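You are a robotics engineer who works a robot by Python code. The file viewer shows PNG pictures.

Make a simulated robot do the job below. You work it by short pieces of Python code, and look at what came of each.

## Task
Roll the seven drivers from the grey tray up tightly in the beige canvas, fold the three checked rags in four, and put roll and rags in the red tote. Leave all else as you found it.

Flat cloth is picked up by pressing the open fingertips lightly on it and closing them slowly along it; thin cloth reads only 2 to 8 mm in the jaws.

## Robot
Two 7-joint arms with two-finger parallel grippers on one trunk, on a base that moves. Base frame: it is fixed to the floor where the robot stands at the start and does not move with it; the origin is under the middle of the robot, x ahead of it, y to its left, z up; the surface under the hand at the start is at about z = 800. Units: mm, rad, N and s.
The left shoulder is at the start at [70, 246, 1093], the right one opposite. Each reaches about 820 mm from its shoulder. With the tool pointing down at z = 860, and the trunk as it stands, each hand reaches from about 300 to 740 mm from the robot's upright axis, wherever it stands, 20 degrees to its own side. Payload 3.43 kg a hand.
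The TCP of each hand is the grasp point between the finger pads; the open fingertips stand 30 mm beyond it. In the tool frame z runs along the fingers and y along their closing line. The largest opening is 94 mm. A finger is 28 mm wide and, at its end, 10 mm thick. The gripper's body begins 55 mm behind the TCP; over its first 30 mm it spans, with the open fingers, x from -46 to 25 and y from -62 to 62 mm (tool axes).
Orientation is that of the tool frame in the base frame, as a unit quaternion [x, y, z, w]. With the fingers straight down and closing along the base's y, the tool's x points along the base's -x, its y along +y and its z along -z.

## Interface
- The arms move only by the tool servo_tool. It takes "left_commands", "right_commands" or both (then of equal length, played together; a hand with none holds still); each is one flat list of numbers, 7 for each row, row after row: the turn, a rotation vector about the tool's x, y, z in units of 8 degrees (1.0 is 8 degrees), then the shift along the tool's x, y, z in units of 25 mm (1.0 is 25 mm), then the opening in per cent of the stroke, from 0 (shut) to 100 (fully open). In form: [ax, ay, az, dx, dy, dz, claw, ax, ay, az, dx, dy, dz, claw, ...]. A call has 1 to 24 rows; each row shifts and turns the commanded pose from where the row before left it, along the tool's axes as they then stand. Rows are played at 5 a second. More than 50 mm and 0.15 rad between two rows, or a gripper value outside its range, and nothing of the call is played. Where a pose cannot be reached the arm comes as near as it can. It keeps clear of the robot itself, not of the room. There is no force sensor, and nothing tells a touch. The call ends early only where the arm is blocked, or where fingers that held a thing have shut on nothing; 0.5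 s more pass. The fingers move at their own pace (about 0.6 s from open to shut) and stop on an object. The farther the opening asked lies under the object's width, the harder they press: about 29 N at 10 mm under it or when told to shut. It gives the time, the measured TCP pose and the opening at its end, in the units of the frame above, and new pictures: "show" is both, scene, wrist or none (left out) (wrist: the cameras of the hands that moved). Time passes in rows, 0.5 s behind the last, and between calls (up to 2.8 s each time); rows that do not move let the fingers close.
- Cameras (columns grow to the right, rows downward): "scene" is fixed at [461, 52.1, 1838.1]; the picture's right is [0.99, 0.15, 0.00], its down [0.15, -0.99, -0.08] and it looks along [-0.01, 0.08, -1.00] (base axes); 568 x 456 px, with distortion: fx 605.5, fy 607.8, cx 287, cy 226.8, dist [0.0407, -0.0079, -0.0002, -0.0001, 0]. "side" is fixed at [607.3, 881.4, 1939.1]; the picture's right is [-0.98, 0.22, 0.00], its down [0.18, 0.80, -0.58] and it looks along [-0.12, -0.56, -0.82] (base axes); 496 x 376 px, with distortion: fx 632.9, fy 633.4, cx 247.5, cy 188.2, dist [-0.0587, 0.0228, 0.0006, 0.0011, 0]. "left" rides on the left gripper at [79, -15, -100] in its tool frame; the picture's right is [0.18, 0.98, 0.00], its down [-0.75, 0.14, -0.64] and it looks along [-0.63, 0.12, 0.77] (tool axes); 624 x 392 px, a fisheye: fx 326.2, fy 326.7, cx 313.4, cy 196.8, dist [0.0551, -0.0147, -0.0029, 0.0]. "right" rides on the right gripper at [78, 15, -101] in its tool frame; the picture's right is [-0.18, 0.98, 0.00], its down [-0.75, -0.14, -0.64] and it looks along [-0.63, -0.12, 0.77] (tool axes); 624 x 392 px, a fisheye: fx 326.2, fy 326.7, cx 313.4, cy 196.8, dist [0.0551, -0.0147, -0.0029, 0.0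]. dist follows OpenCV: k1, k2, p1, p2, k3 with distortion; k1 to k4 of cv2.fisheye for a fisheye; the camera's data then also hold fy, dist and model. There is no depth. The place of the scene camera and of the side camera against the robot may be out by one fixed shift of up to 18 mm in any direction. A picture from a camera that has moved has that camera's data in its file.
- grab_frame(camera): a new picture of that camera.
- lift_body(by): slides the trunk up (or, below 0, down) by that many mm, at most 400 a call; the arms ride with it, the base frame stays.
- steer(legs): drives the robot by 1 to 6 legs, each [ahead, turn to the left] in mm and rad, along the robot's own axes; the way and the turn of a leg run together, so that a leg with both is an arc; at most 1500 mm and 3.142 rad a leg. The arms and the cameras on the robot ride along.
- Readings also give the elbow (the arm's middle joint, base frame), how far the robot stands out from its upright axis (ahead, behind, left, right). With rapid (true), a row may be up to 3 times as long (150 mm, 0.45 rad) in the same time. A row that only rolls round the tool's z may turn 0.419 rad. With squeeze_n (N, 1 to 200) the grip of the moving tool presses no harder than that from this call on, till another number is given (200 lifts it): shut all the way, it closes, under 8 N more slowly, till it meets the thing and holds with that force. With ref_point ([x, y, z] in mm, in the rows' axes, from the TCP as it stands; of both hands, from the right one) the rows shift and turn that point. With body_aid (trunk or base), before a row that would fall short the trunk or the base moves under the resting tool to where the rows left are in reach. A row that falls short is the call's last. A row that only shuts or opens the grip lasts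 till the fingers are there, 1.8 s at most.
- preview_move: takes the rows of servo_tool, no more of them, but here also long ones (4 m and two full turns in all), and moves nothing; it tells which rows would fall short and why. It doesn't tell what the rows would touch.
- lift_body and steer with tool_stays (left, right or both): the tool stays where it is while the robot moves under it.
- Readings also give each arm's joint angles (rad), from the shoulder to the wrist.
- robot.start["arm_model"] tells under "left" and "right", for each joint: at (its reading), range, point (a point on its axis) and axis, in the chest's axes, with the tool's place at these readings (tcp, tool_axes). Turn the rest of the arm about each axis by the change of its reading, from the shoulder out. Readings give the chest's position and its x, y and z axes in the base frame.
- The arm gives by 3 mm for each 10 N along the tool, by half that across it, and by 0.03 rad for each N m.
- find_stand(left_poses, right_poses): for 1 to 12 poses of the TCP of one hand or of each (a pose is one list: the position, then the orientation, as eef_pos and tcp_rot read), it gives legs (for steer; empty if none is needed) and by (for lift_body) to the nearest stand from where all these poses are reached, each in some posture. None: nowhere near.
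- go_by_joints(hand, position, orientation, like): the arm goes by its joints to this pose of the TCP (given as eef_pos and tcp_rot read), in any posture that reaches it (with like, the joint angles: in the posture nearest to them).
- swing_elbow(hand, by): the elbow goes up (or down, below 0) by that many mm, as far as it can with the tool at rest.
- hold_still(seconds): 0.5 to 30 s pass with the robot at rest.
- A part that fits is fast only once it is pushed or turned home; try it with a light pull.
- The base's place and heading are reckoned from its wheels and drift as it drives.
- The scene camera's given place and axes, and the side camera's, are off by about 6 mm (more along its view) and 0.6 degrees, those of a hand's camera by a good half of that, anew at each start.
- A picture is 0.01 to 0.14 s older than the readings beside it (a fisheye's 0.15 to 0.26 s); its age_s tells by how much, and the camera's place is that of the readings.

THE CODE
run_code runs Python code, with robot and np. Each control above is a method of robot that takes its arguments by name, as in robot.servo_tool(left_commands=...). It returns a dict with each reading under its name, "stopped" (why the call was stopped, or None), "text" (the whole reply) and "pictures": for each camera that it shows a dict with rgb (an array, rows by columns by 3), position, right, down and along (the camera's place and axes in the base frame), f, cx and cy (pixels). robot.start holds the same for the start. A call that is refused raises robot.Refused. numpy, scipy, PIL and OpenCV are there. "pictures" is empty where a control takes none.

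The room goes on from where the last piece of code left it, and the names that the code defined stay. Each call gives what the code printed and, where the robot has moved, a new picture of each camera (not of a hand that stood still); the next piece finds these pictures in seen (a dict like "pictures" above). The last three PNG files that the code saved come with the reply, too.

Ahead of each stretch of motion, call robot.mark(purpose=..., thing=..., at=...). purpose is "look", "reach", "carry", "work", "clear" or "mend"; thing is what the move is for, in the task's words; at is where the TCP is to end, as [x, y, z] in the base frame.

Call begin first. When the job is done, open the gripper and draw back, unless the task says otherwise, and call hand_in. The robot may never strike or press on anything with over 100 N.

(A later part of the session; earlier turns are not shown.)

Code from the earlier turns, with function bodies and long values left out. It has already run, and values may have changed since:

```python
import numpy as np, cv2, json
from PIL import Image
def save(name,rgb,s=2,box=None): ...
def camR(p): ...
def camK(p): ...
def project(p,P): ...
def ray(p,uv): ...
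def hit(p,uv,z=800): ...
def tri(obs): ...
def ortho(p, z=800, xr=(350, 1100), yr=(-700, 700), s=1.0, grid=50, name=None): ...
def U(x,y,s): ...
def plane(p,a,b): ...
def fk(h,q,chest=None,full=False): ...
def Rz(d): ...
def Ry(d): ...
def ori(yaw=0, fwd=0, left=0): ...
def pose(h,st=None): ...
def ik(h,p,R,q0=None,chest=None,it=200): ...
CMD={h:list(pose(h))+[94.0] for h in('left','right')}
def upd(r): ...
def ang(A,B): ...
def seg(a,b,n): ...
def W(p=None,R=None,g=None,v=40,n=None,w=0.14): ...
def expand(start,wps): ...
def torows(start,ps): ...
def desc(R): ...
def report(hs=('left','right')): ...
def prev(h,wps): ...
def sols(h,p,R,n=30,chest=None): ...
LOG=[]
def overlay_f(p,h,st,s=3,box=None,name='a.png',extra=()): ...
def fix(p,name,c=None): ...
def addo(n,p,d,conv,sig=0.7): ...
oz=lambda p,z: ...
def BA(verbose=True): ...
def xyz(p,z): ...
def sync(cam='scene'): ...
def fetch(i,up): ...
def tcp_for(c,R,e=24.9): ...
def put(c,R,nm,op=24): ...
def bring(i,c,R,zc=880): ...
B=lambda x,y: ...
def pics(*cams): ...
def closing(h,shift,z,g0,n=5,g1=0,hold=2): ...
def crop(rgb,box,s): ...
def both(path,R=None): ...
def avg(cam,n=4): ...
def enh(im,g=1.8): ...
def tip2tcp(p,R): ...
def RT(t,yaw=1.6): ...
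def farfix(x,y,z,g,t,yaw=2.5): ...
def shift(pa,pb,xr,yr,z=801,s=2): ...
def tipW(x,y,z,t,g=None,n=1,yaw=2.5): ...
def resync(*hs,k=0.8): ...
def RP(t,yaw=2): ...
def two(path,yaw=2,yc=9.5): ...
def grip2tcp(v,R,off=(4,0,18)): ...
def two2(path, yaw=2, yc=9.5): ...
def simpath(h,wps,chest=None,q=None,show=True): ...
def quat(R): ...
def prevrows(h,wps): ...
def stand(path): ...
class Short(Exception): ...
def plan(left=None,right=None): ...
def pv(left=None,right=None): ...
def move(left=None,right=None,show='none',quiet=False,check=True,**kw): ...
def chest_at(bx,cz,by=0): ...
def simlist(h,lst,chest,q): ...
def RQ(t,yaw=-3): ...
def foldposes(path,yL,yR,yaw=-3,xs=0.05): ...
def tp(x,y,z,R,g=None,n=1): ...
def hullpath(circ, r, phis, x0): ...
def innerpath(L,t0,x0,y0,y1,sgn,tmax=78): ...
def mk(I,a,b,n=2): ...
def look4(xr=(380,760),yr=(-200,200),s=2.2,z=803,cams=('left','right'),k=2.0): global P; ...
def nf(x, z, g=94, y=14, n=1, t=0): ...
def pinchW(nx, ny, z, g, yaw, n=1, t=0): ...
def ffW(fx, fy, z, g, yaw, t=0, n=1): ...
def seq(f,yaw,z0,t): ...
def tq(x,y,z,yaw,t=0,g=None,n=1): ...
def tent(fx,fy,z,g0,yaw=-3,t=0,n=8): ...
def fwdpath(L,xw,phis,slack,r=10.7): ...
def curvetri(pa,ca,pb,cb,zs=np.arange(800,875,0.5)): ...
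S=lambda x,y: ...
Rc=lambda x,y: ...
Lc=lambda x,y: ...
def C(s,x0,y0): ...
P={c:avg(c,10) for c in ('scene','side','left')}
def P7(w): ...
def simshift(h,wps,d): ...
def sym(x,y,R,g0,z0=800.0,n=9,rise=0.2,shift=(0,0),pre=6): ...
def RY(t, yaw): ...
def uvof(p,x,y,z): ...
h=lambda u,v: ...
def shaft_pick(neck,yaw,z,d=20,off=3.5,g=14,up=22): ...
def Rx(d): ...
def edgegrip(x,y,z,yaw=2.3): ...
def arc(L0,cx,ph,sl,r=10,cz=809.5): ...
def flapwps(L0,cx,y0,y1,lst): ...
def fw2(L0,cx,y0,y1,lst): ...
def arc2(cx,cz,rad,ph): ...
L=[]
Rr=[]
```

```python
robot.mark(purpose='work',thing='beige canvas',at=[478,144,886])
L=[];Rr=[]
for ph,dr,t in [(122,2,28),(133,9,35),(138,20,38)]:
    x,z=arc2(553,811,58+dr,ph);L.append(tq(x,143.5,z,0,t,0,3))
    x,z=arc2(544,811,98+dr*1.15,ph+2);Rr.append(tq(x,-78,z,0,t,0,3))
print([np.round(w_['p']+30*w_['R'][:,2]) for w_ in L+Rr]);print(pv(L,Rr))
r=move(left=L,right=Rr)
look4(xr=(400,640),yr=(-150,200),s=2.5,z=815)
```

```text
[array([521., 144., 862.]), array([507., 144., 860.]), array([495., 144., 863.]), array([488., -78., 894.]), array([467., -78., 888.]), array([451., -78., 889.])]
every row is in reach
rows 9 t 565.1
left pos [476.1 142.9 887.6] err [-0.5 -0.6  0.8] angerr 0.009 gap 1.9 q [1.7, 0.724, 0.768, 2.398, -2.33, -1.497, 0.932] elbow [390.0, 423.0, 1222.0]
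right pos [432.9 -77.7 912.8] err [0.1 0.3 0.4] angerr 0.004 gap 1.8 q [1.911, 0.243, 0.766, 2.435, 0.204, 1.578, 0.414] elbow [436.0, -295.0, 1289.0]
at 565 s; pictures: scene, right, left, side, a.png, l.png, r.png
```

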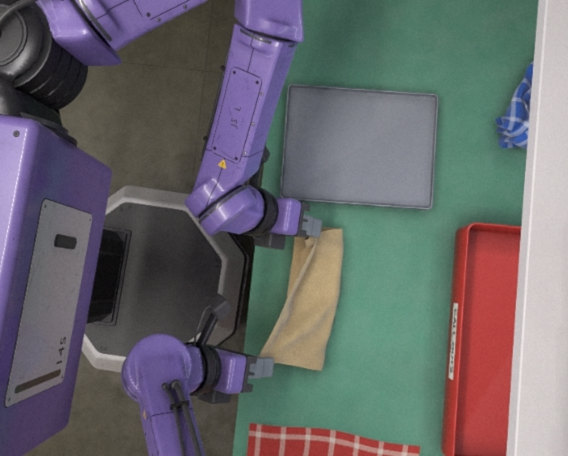

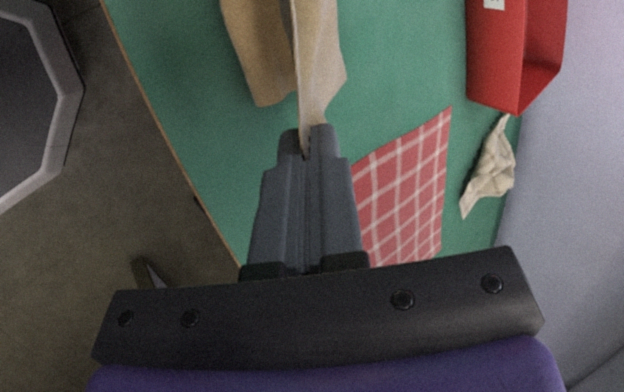

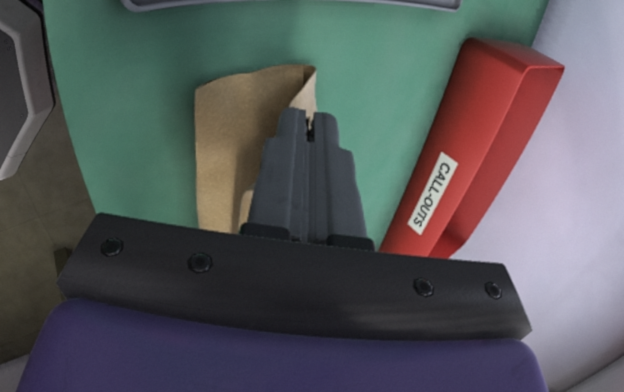

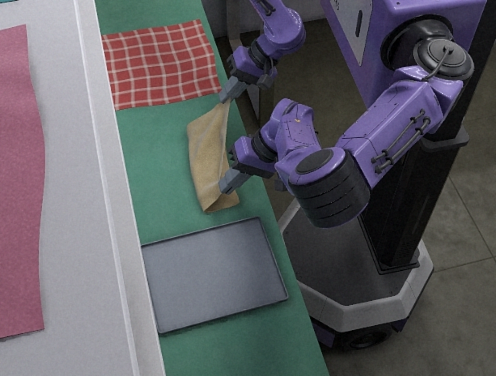

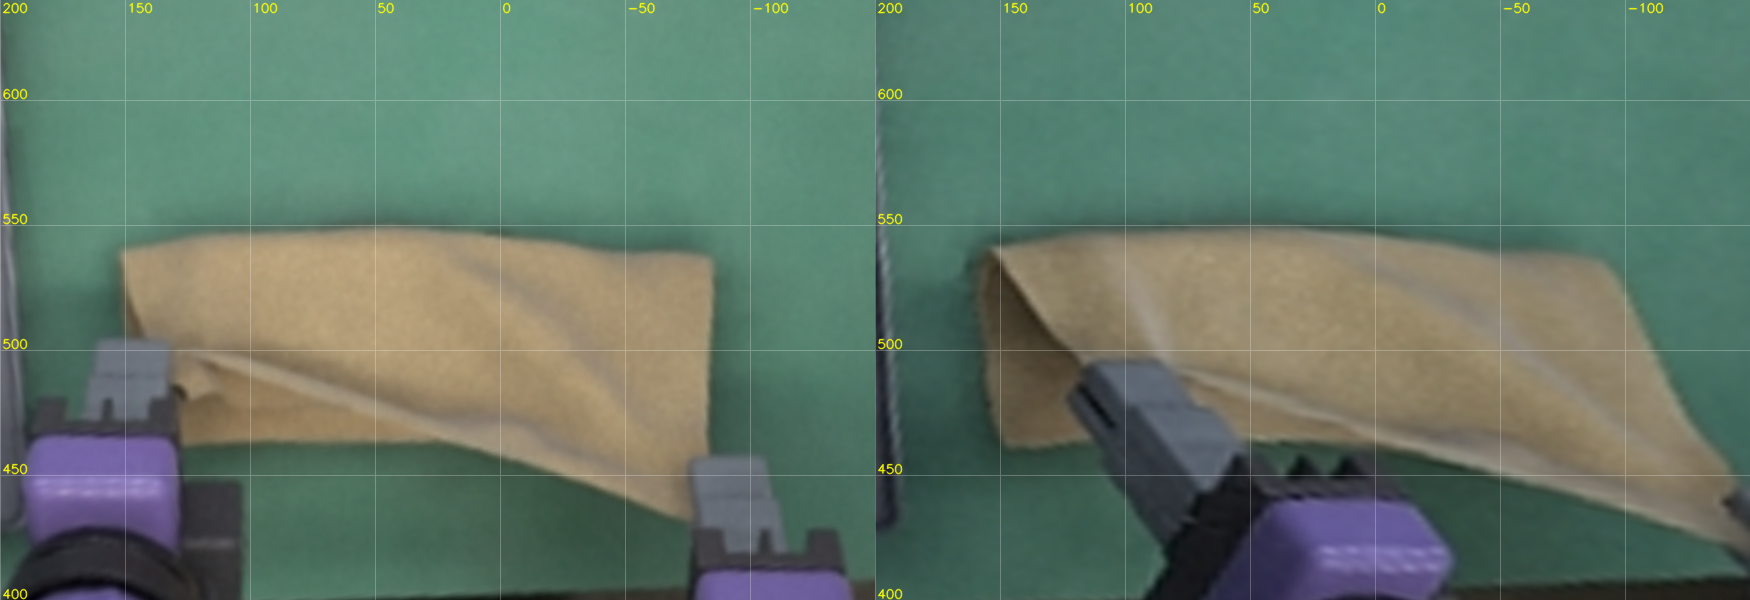

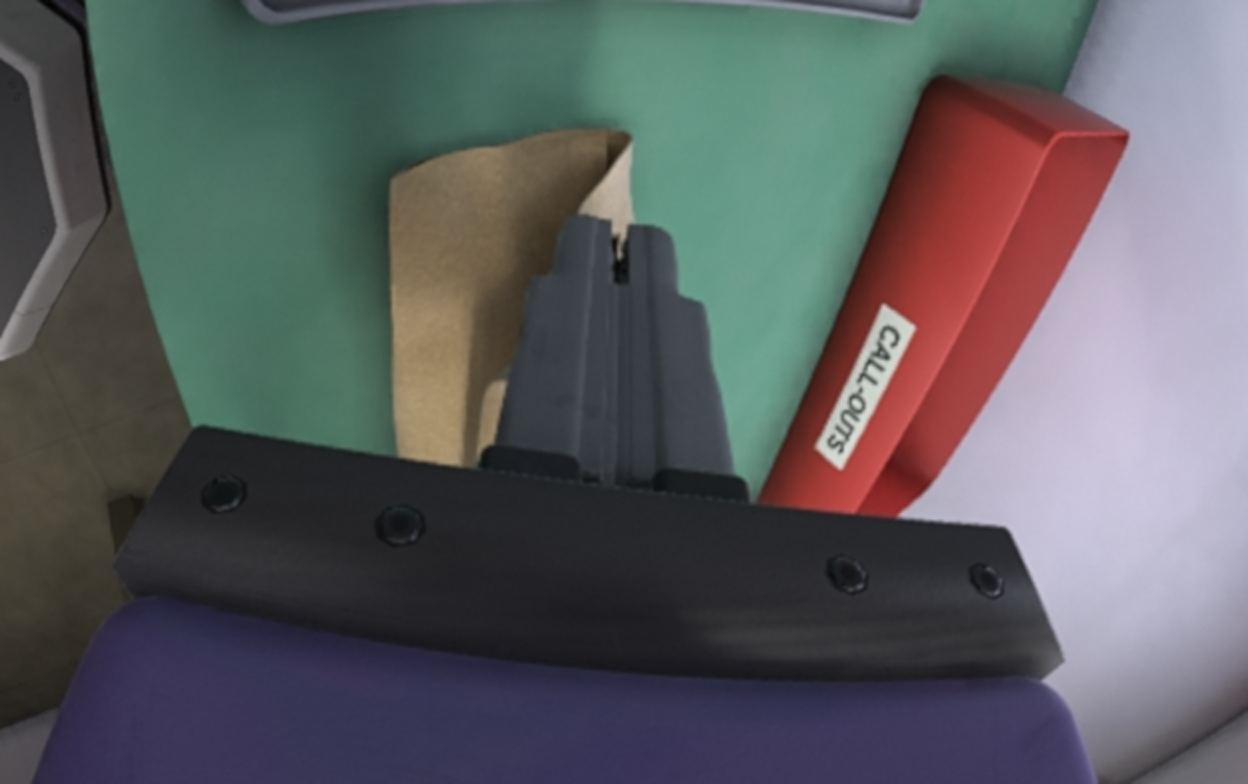

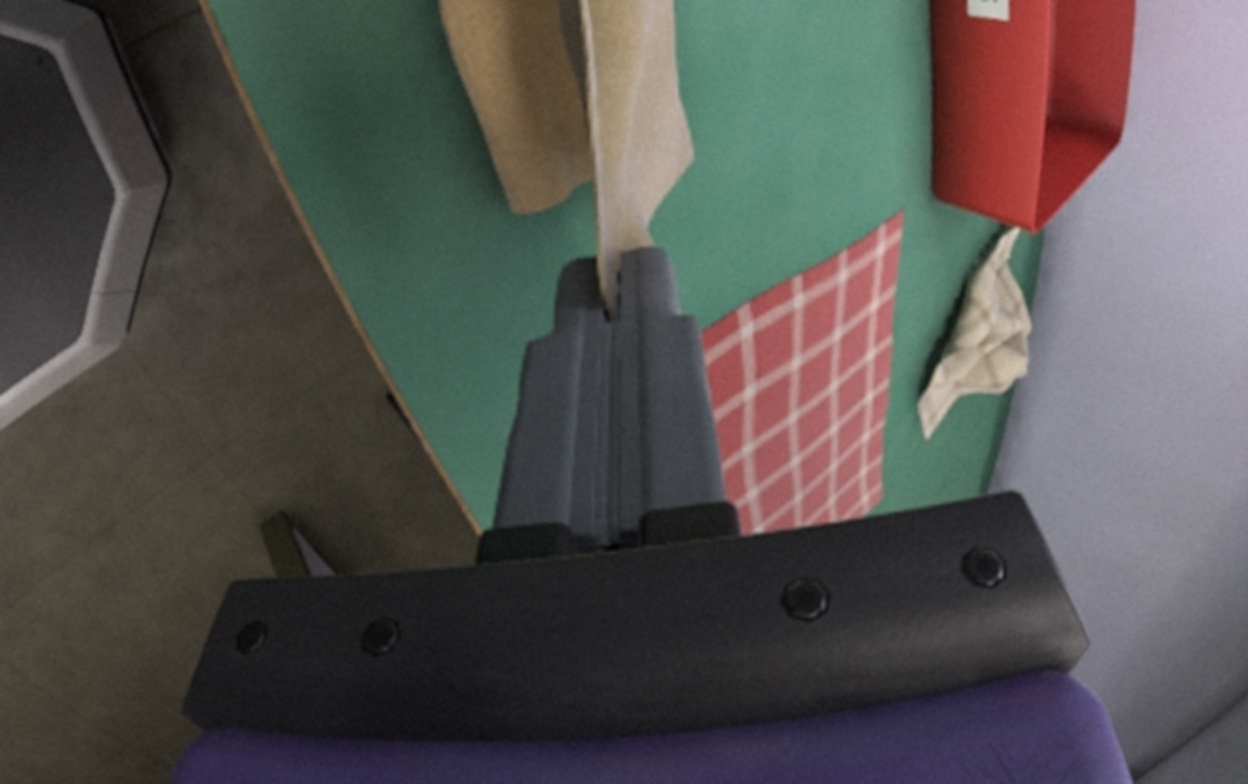

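```python
report()
look4((400,620),(-140,200),4,830)
```

```text
left pos [476.1 142.9 887.6] err [-0.5 -0.6  0.8] angerr 0.009 gap 1.9 q [1.7, 0.724, 0.768, 2.398, -2.33, -1.497, 0.932] elbow [390.0, 423.0, 1222.0]
right pos [432.9 -77.7 912.8] err [0.1 0.3 0.4] angerr 0.004 gap 1.8 q [1.911, 0.243, 0.766, 2.435, 0.204, 1.578, 0.414] elbow [436.0, -295.0, 1289.0]
at 565 s; pictures: l.png, r.png
```

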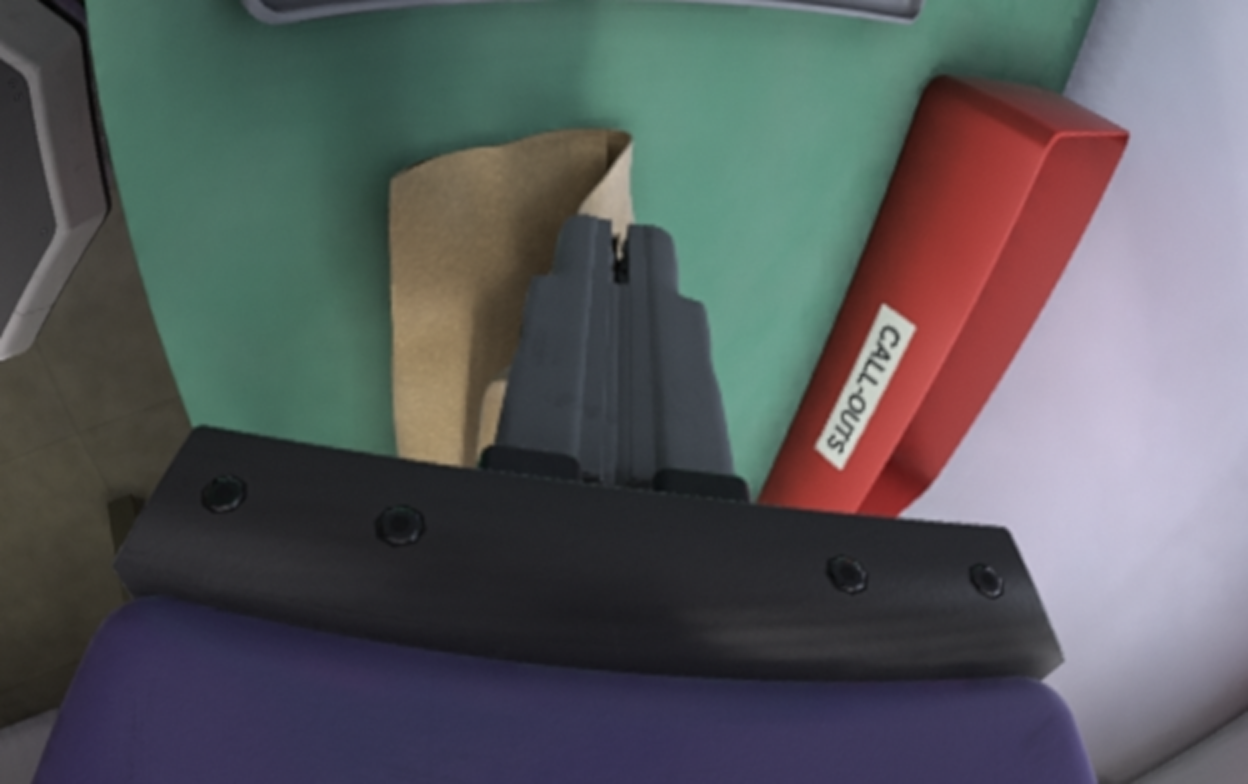

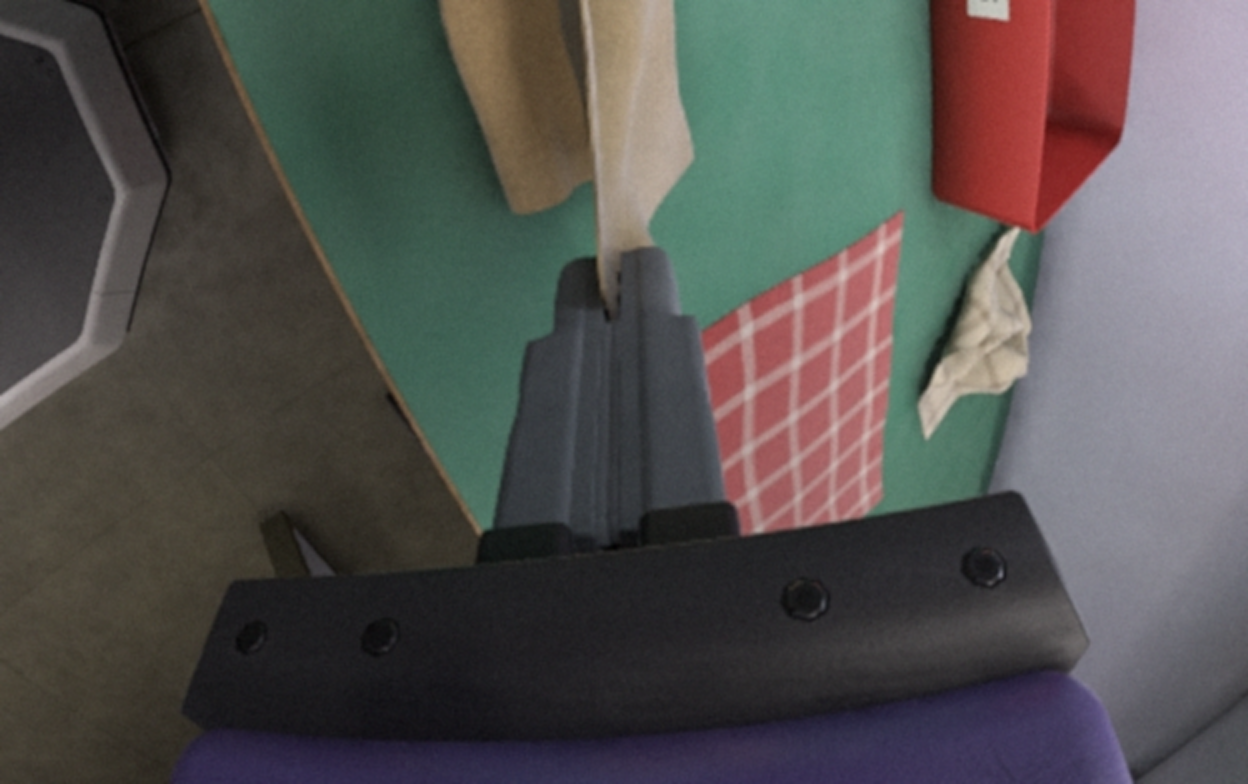

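View /tmp/a.png

```text
The path /tmp/a.png does not exist. Please provide a valid path.
```

```python
import os; print(os.getcwd())
look4((400,620),(-140,200),3,830,cams=())
print(CMD['left'][0],CMD['right'][0],CMD['left'][2],CMD['right'][2])
```

```text
/workdir/runs/start0
[476.56485935 143.5        886.8325099 ] [432.83877812 -78.         912.41762338] 0.0 0.0
at 565 s; pictures: none, as the robot has not moved
```

View /workdir/runs/start0/a.png

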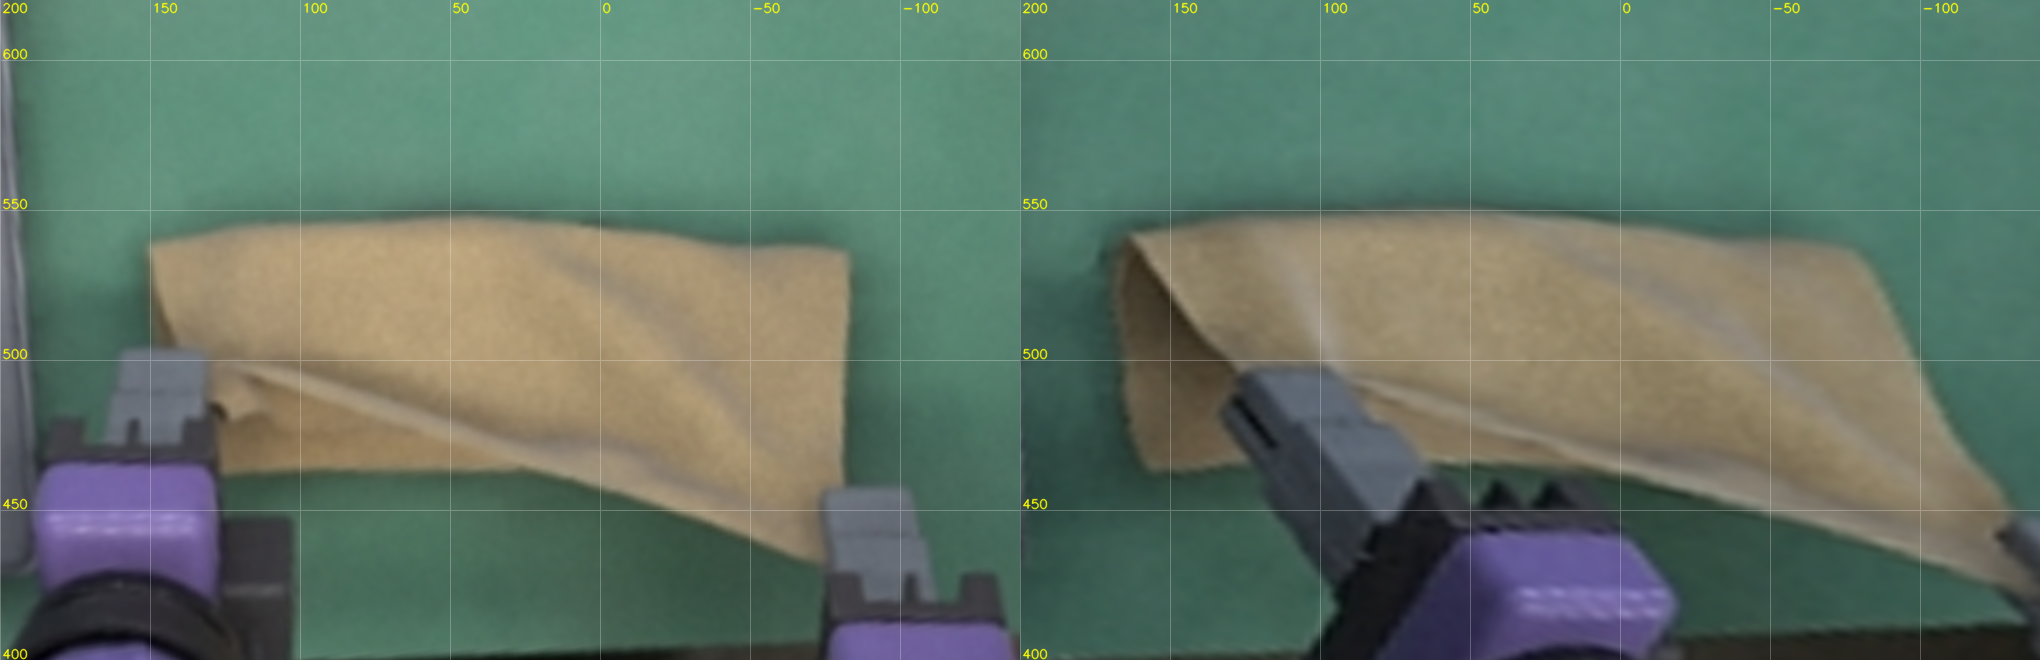

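```python
R38=RT(38,0)
robot.mark(purpose="work",thing="beige canvas",at=[float(v) for v in tip2tcp([486.5,143.5,871.5],R38)])
L=[tq(486.5,143.5,871.5,0,38,0,5)]
Rr=[tq(442.5,-78,897,0,38,0,5)]
move(left=L,right=Rr)
look4((400,620),(-140,200),3,820,cams=('left','right'))
```

```text
rows 5 t 566.5
left pos [466.6 143.2 895.3] err [-1.4 -0.3  0.2] angerr 0.008 gap 1.9 q [1.714, 0.735, 0.766, 2.438, -2.313, -1.532, 0.949] elbow [388.0, 426.0, 1225.0]
right pos [423.1 -77.2 921.2] err [-0.9  0.8  0.6] angerr 0.004 gap 1.8 q [1.929, 0.236, 0.784, 2.47, 0.215, 1.609, 0.421] elbow [435.0, -293.0, 1294.0]
at 567 s; pictures: scene, right, left, side, l.png, r.png
```

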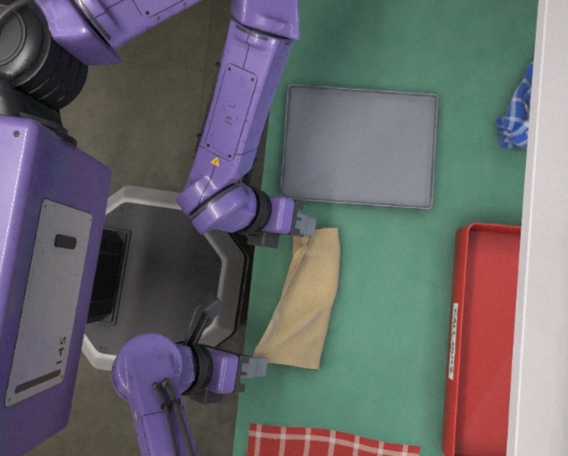

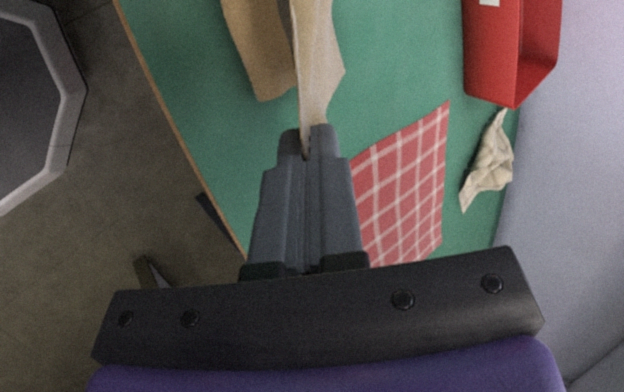

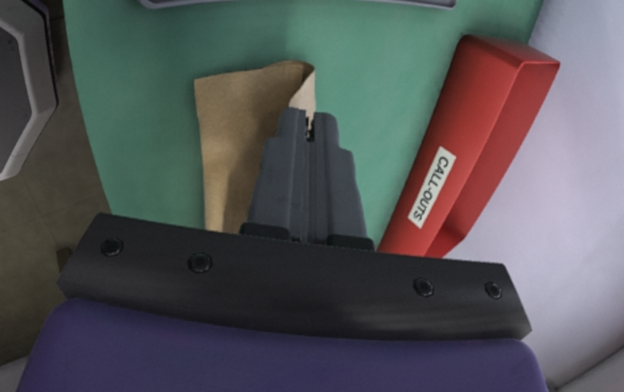

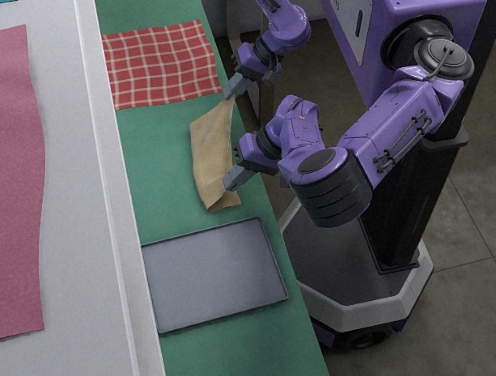

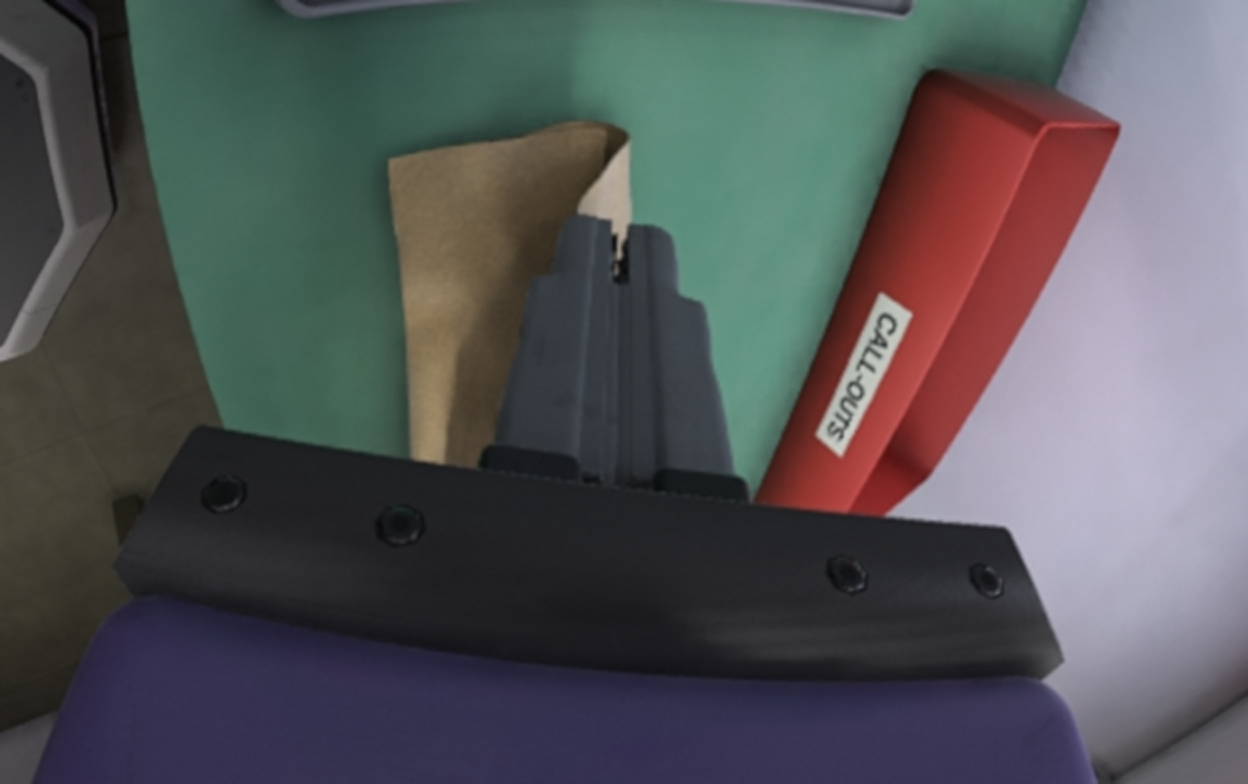

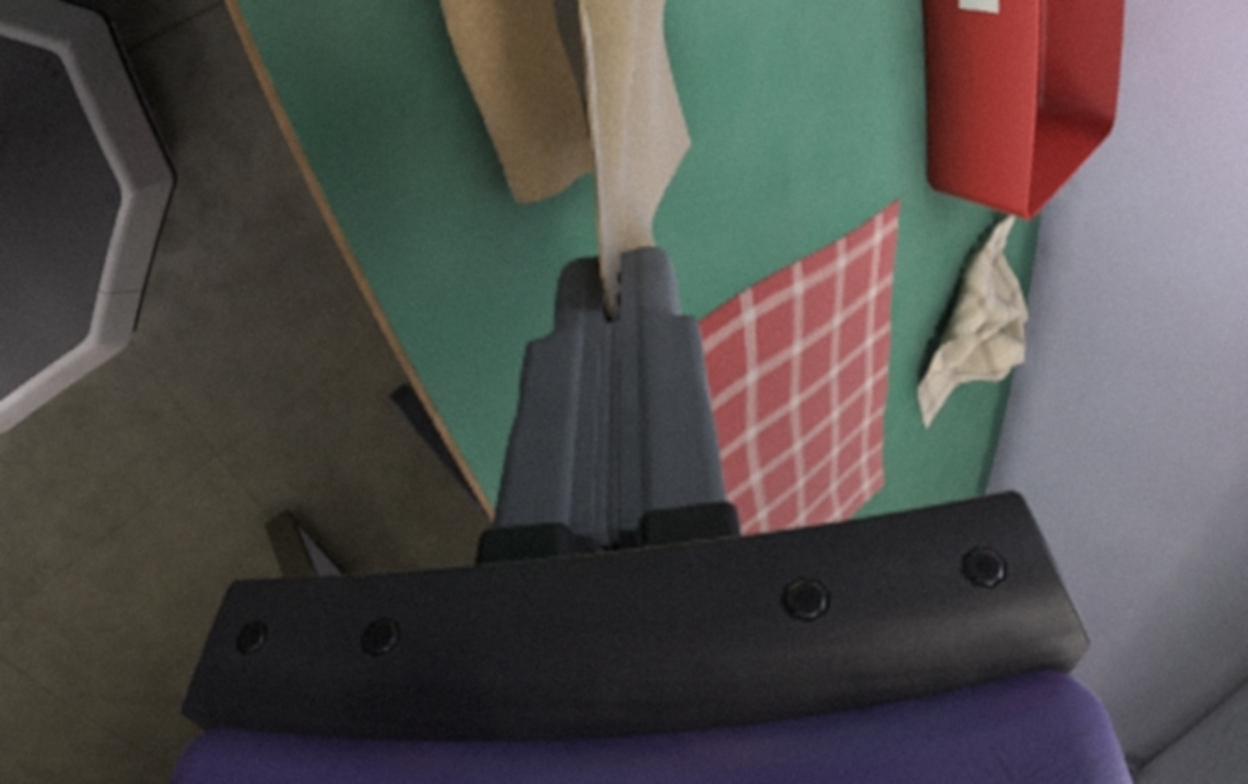

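View /workdir/runs/start0/a.png

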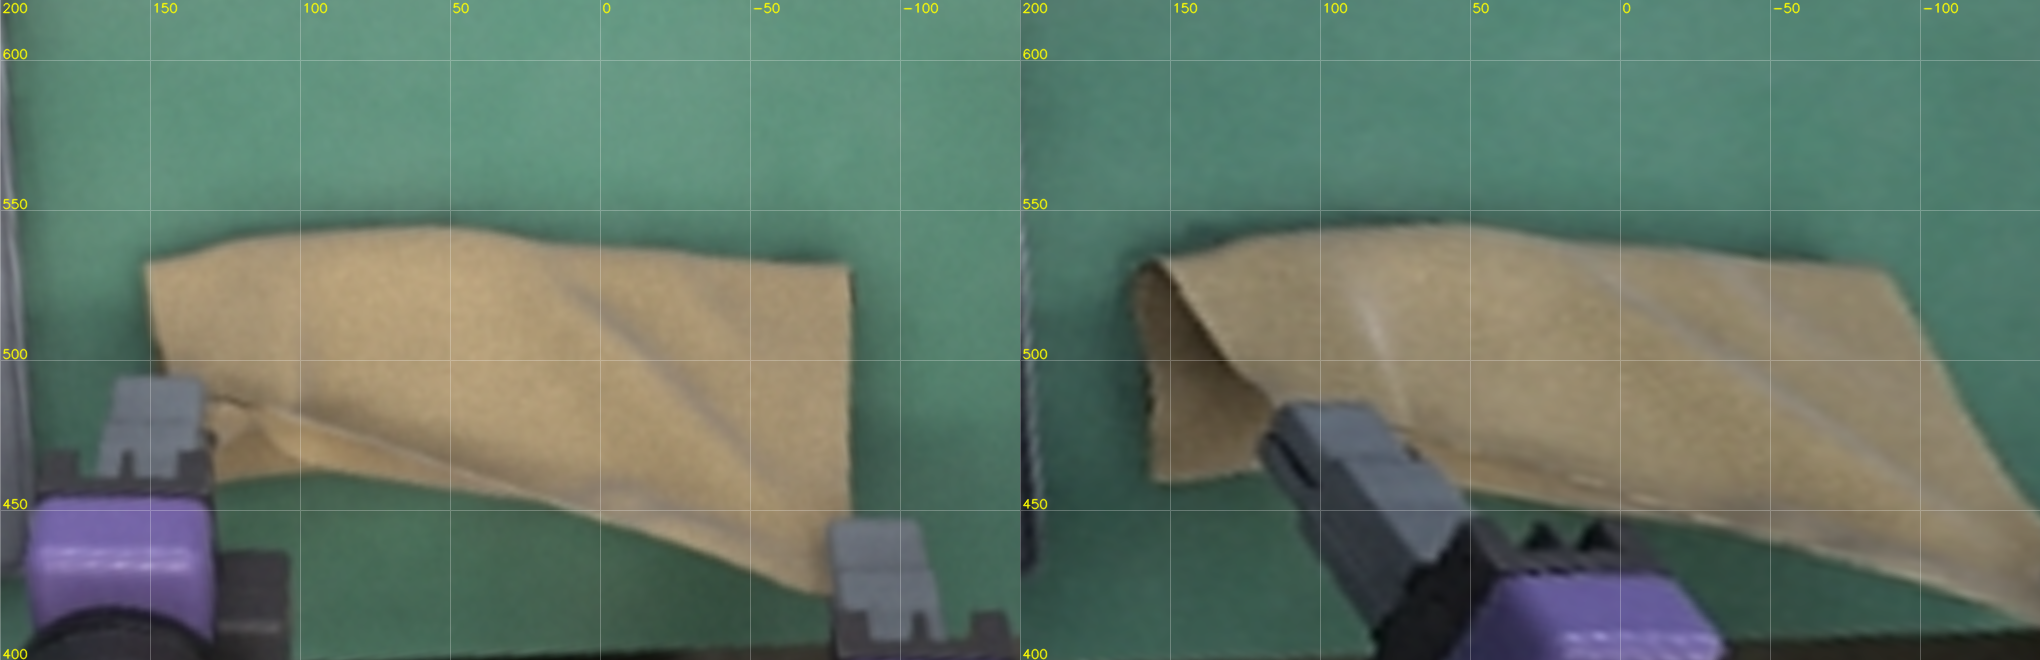

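```python
import re
print(len(LOG)); print(LOG[-1][:900])
vals=[]
for i,t in enumerate(LOG):
    m=re.findall(r'finger_gap[^0-9]*([0-9.]+)',t)
    vals.append((i,m))
print([v for v in vals if any(8<float(x)<70 for x in v[1])])
a=ortho(P['left'],815,(430,570),(40,180),5,grid=20)
b=ortho(P['right'],815,(420,560),(-100,40),5,grid=20)
Image.fromarray(np.hstack([enh(a) if False else a,b])).save('b.png')
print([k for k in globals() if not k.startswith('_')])
```

```text
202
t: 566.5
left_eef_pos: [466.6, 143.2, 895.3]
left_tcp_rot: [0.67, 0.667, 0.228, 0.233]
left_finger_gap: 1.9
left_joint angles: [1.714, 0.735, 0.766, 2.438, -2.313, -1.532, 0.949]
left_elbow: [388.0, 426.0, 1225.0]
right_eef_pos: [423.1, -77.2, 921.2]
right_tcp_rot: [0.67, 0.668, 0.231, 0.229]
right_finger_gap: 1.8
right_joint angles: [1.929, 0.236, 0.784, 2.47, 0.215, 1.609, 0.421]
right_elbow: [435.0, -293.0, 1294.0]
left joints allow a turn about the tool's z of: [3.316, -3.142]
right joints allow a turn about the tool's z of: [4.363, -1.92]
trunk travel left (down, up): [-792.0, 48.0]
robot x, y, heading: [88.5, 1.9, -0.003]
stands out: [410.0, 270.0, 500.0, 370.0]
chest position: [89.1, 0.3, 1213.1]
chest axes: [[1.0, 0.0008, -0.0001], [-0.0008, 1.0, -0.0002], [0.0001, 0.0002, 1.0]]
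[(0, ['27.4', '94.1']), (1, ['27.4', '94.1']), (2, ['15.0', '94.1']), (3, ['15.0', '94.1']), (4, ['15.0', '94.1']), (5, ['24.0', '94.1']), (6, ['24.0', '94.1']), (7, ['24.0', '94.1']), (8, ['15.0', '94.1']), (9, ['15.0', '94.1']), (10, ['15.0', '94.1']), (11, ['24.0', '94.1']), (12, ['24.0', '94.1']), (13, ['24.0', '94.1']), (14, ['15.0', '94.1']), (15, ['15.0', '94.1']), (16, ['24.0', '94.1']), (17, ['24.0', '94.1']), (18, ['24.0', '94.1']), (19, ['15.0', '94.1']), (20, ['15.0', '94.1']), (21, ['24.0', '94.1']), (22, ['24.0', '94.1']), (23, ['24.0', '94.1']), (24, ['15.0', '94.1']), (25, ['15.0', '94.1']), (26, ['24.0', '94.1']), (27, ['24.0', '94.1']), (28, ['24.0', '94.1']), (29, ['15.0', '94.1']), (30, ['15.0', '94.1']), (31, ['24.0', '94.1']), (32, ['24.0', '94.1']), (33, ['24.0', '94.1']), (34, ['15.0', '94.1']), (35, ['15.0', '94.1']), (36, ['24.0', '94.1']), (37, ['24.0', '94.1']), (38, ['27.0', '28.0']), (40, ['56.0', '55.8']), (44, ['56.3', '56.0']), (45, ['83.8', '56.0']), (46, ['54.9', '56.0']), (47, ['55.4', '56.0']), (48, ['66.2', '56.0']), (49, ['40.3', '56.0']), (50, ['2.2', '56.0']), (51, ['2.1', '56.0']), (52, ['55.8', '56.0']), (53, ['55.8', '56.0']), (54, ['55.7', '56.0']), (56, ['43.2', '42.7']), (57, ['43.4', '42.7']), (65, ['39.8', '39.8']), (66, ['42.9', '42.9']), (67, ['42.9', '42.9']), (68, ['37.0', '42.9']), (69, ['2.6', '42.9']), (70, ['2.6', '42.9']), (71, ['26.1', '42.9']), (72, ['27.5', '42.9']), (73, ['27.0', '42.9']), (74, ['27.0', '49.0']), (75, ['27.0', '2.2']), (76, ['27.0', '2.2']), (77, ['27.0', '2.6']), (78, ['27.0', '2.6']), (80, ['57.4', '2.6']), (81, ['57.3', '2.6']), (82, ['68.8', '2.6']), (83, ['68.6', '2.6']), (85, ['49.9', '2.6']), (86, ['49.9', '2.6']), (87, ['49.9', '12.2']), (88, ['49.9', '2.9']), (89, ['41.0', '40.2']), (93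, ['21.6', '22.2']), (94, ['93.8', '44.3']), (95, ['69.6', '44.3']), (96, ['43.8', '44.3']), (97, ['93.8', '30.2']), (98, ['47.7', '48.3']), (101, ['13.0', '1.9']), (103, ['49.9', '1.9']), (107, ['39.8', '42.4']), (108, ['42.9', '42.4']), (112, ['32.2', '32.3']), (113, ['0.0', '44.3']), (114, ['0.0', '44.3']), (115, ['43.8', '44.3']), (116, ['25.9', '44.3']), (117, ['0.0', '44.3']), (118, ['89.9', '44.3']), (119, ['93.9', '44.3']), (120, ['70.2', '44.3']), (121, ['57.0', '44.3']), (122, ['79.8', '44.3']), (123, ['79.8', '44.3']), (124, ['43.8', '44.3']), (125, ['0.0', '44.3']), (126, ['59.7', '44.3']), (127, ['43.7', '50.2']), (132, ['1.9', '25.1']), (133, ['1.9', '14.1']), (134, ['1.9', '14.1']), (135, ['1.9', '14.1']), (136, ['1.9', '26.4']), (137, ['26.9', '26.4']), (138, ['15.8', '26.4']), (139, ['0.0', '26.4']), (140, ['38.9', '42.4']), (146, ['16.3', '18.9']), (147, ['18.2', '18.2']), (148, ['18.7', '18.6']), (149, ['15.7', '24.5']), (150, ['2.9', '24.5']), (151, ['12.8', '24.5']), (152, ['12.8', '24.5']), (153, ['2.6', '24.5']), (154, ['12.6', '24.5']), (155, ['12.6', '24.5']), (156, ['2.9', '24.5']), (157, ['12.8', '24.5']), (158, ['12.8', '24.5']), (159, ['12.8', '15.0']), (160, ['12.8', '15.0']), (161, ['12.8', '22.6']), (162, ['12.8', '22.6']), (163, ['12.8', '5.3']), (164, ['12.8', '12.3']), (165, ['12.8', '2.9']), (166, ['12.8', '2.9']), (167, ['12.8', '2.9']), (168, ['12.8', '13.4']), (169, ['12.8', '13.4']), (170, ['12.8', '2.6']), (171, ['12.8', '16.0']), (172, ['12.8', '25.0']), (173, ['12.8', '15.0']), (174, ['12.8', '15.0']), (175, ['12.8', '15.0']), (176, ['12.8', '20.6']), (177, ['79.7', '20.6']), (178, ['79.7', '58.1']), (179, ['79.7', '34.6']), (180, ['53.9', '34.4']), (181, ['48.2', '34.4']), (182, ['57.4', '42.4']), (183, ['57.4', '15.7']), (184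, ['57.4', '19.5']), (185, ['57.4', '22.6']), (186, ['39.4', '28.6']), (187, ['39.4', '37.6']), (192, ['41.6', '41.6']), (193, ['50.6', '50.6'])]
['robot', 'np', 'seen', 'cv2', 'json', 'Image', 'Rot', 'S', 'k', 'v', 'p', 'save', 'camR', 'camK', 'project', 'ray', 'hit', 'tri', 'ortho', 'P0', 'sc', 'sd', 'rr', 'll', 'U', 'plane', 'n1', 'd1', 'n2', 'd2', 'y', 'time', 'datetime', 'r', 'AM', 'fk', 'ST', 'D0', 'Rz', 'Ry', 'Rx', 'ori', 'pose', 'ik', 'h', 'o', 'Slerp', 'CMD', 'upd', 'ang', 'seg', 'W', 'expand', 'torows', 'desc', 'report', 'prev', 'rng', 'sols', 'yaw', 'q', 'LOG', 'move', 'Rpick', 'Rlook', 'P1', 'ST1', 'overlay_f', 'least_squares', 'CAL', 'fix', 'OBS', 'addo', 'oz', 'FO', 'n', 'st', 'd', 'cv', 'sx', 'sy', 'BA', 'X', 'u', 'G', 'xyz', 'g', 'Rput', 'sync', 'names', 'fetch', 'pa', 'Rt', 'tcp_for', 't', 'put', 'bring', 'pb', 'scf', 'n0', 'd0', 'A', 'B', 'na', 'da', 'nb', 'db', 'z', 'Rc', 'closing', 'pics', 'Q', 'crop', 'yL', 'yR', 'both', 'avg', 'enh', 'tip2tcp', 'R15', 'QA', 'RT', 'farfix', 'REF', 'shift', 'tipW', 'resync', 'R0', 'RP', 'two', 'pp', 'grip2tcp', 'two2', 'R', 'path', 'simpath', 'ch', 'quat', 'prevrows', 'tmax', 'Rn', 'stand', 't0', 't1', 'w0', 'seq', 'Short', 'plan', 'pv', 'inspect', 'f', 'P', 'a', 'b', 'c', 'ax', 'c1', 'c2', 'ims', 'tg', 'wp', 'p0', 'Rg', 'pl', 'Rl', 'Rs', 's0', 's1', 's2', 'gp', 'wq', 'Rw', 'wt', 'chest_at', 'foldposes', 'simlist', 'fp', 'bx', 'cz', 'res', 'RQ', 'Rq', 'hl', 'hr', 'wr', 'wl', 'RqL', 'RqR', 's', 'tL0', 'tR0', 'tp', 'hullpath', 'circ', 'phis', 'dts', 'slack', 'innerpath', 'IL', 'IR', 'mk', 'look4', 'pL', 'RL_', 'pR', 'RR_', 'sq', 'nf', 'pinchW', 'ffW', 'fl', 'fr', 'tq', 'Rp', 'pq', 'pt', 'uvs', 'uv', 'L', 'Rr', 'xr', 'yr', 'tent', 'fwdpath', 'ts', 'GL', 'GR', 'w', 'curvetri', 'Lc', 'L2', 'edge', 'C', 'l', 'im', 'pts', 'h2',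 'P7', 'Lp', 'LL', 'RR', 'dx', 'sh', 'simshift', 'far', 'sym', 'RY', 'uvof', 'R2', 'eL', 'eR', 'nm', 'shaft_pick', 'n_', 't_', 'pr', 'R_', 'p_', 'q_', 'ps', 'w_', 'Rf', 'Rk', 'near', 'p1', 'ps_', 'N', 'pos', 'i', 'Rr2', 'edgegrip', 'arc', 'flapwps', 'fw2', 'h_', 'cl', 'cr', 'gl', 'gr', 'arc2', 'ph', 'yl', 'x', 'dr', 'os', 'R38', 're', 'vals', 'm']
at 567 s; pictures: b.png
```

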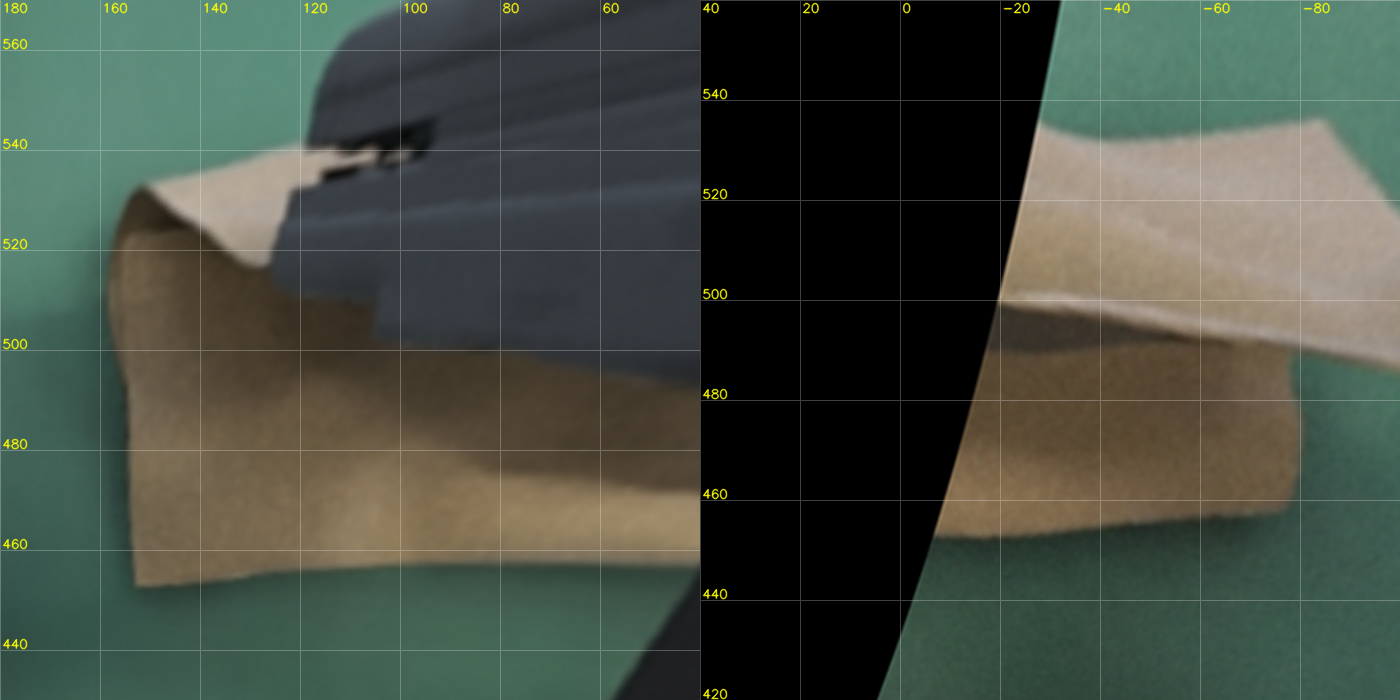

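```python
Pr=avg('right',6)
im=Pr['rgb'][0:140,200:370].astype(np.float32)
im=np.clip((im/255)**0.8*255*1.15,0,255).astype(np.uint8)
Image.fromarray(cv2.resize(im,None,fx=7,fy=7,interpolation=cv2.INTER_CUBIC)).save('b.png')
print(Pr['position'],P['left']['position'])
```

```text
[3.74793075e+02 6.98582185e-01 1.00735530e+03] [396.44626406 217.29840952 970.23304994]
at 567 s; pictures: b.png
```

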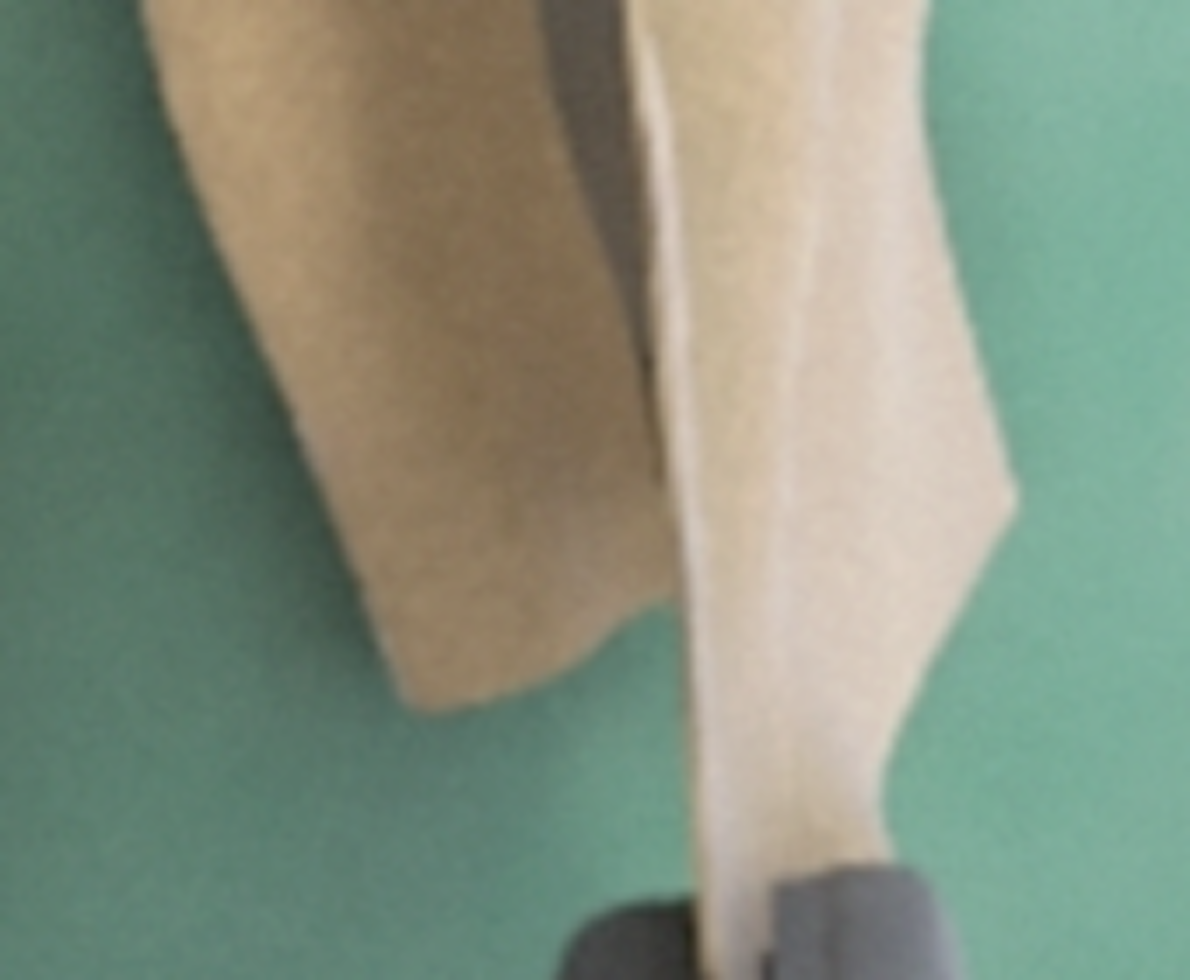

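```python
Ps=avg('side',8);Pc=avg('scene',8)
def zoom(p,c,half=(45,35),k=10,g=0.85):
    u,v=project(p,np.array([c],float))[0];u=int(u);v=int(v)
    im=p['rgb'][max(0,v-half[1]):v+half[1],max(0,u-half[0]):u+half[0]].astype(np.float32)
    im=np.clip((im/255)**g*255,0,255).astype(np.uint8)
    return cv2.resize(im,None,fx=k,fy=k,interpolation=cv2.INTER_CUBIC)
Image.fromarray(np.hstack([zoom(Ps,(490,90,840),(36,45)),zoom(Pc,(490,90,840),(36,45))])).save('b.png')
```

```text
at 567 s; pictures: b.png
```

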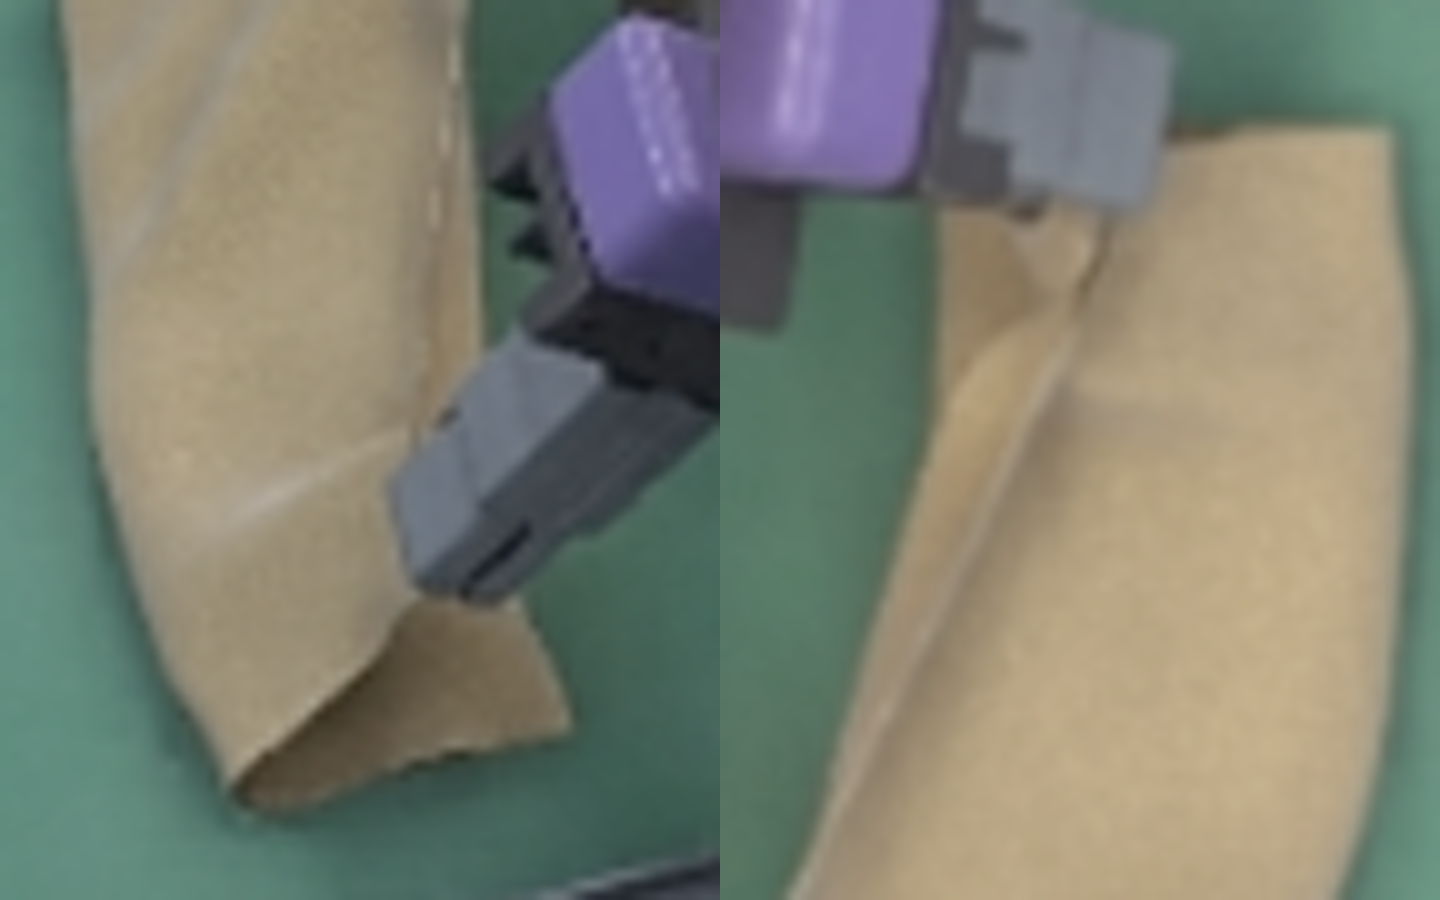

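```python
robot.mark(purpose="work",thing="beige canvas",at=[float(v) for v in tip2tcp([443,143.5,857],RT(-12,0))])
L=[tq(474,143.5,873,0,14,0,4),tq(461,143.5,871,0,-8,0,4),tq(445,143.5,859,0,-14,0,4)]
Rr=[tq(439,-78,893,0,38,0,4),tq(432,-78,884,0,38,0,4),tq(421,-78,865,0,40,0,4)]
move(left=L,right=Rr)
look4((380,600),(-140,200),3,820,cams=('left','right'))
```

```text
rows 12 t 569.5
left pos [451.9 143.8 888.6] err [-0.4  0.3  0.5] angerr 0.007 gap 1.9 q [1.799, 0.686, 0.904, 2.039, -1.021, -1.304, -0.023] elbow [396.0, 412.0, 1248.0]
right pos [400.7 -77.9 888.4] err [-1.   0.1  0.4] angerr 0.002 gap 1.8 q [1.838, 0.098, 0.71, 2.445, 0.079, 1.719, 0.527] elbow [445.0, -255.0, 1266.0]
at 570 s; pictures: scene, right, left, side, l.png, r.png
```

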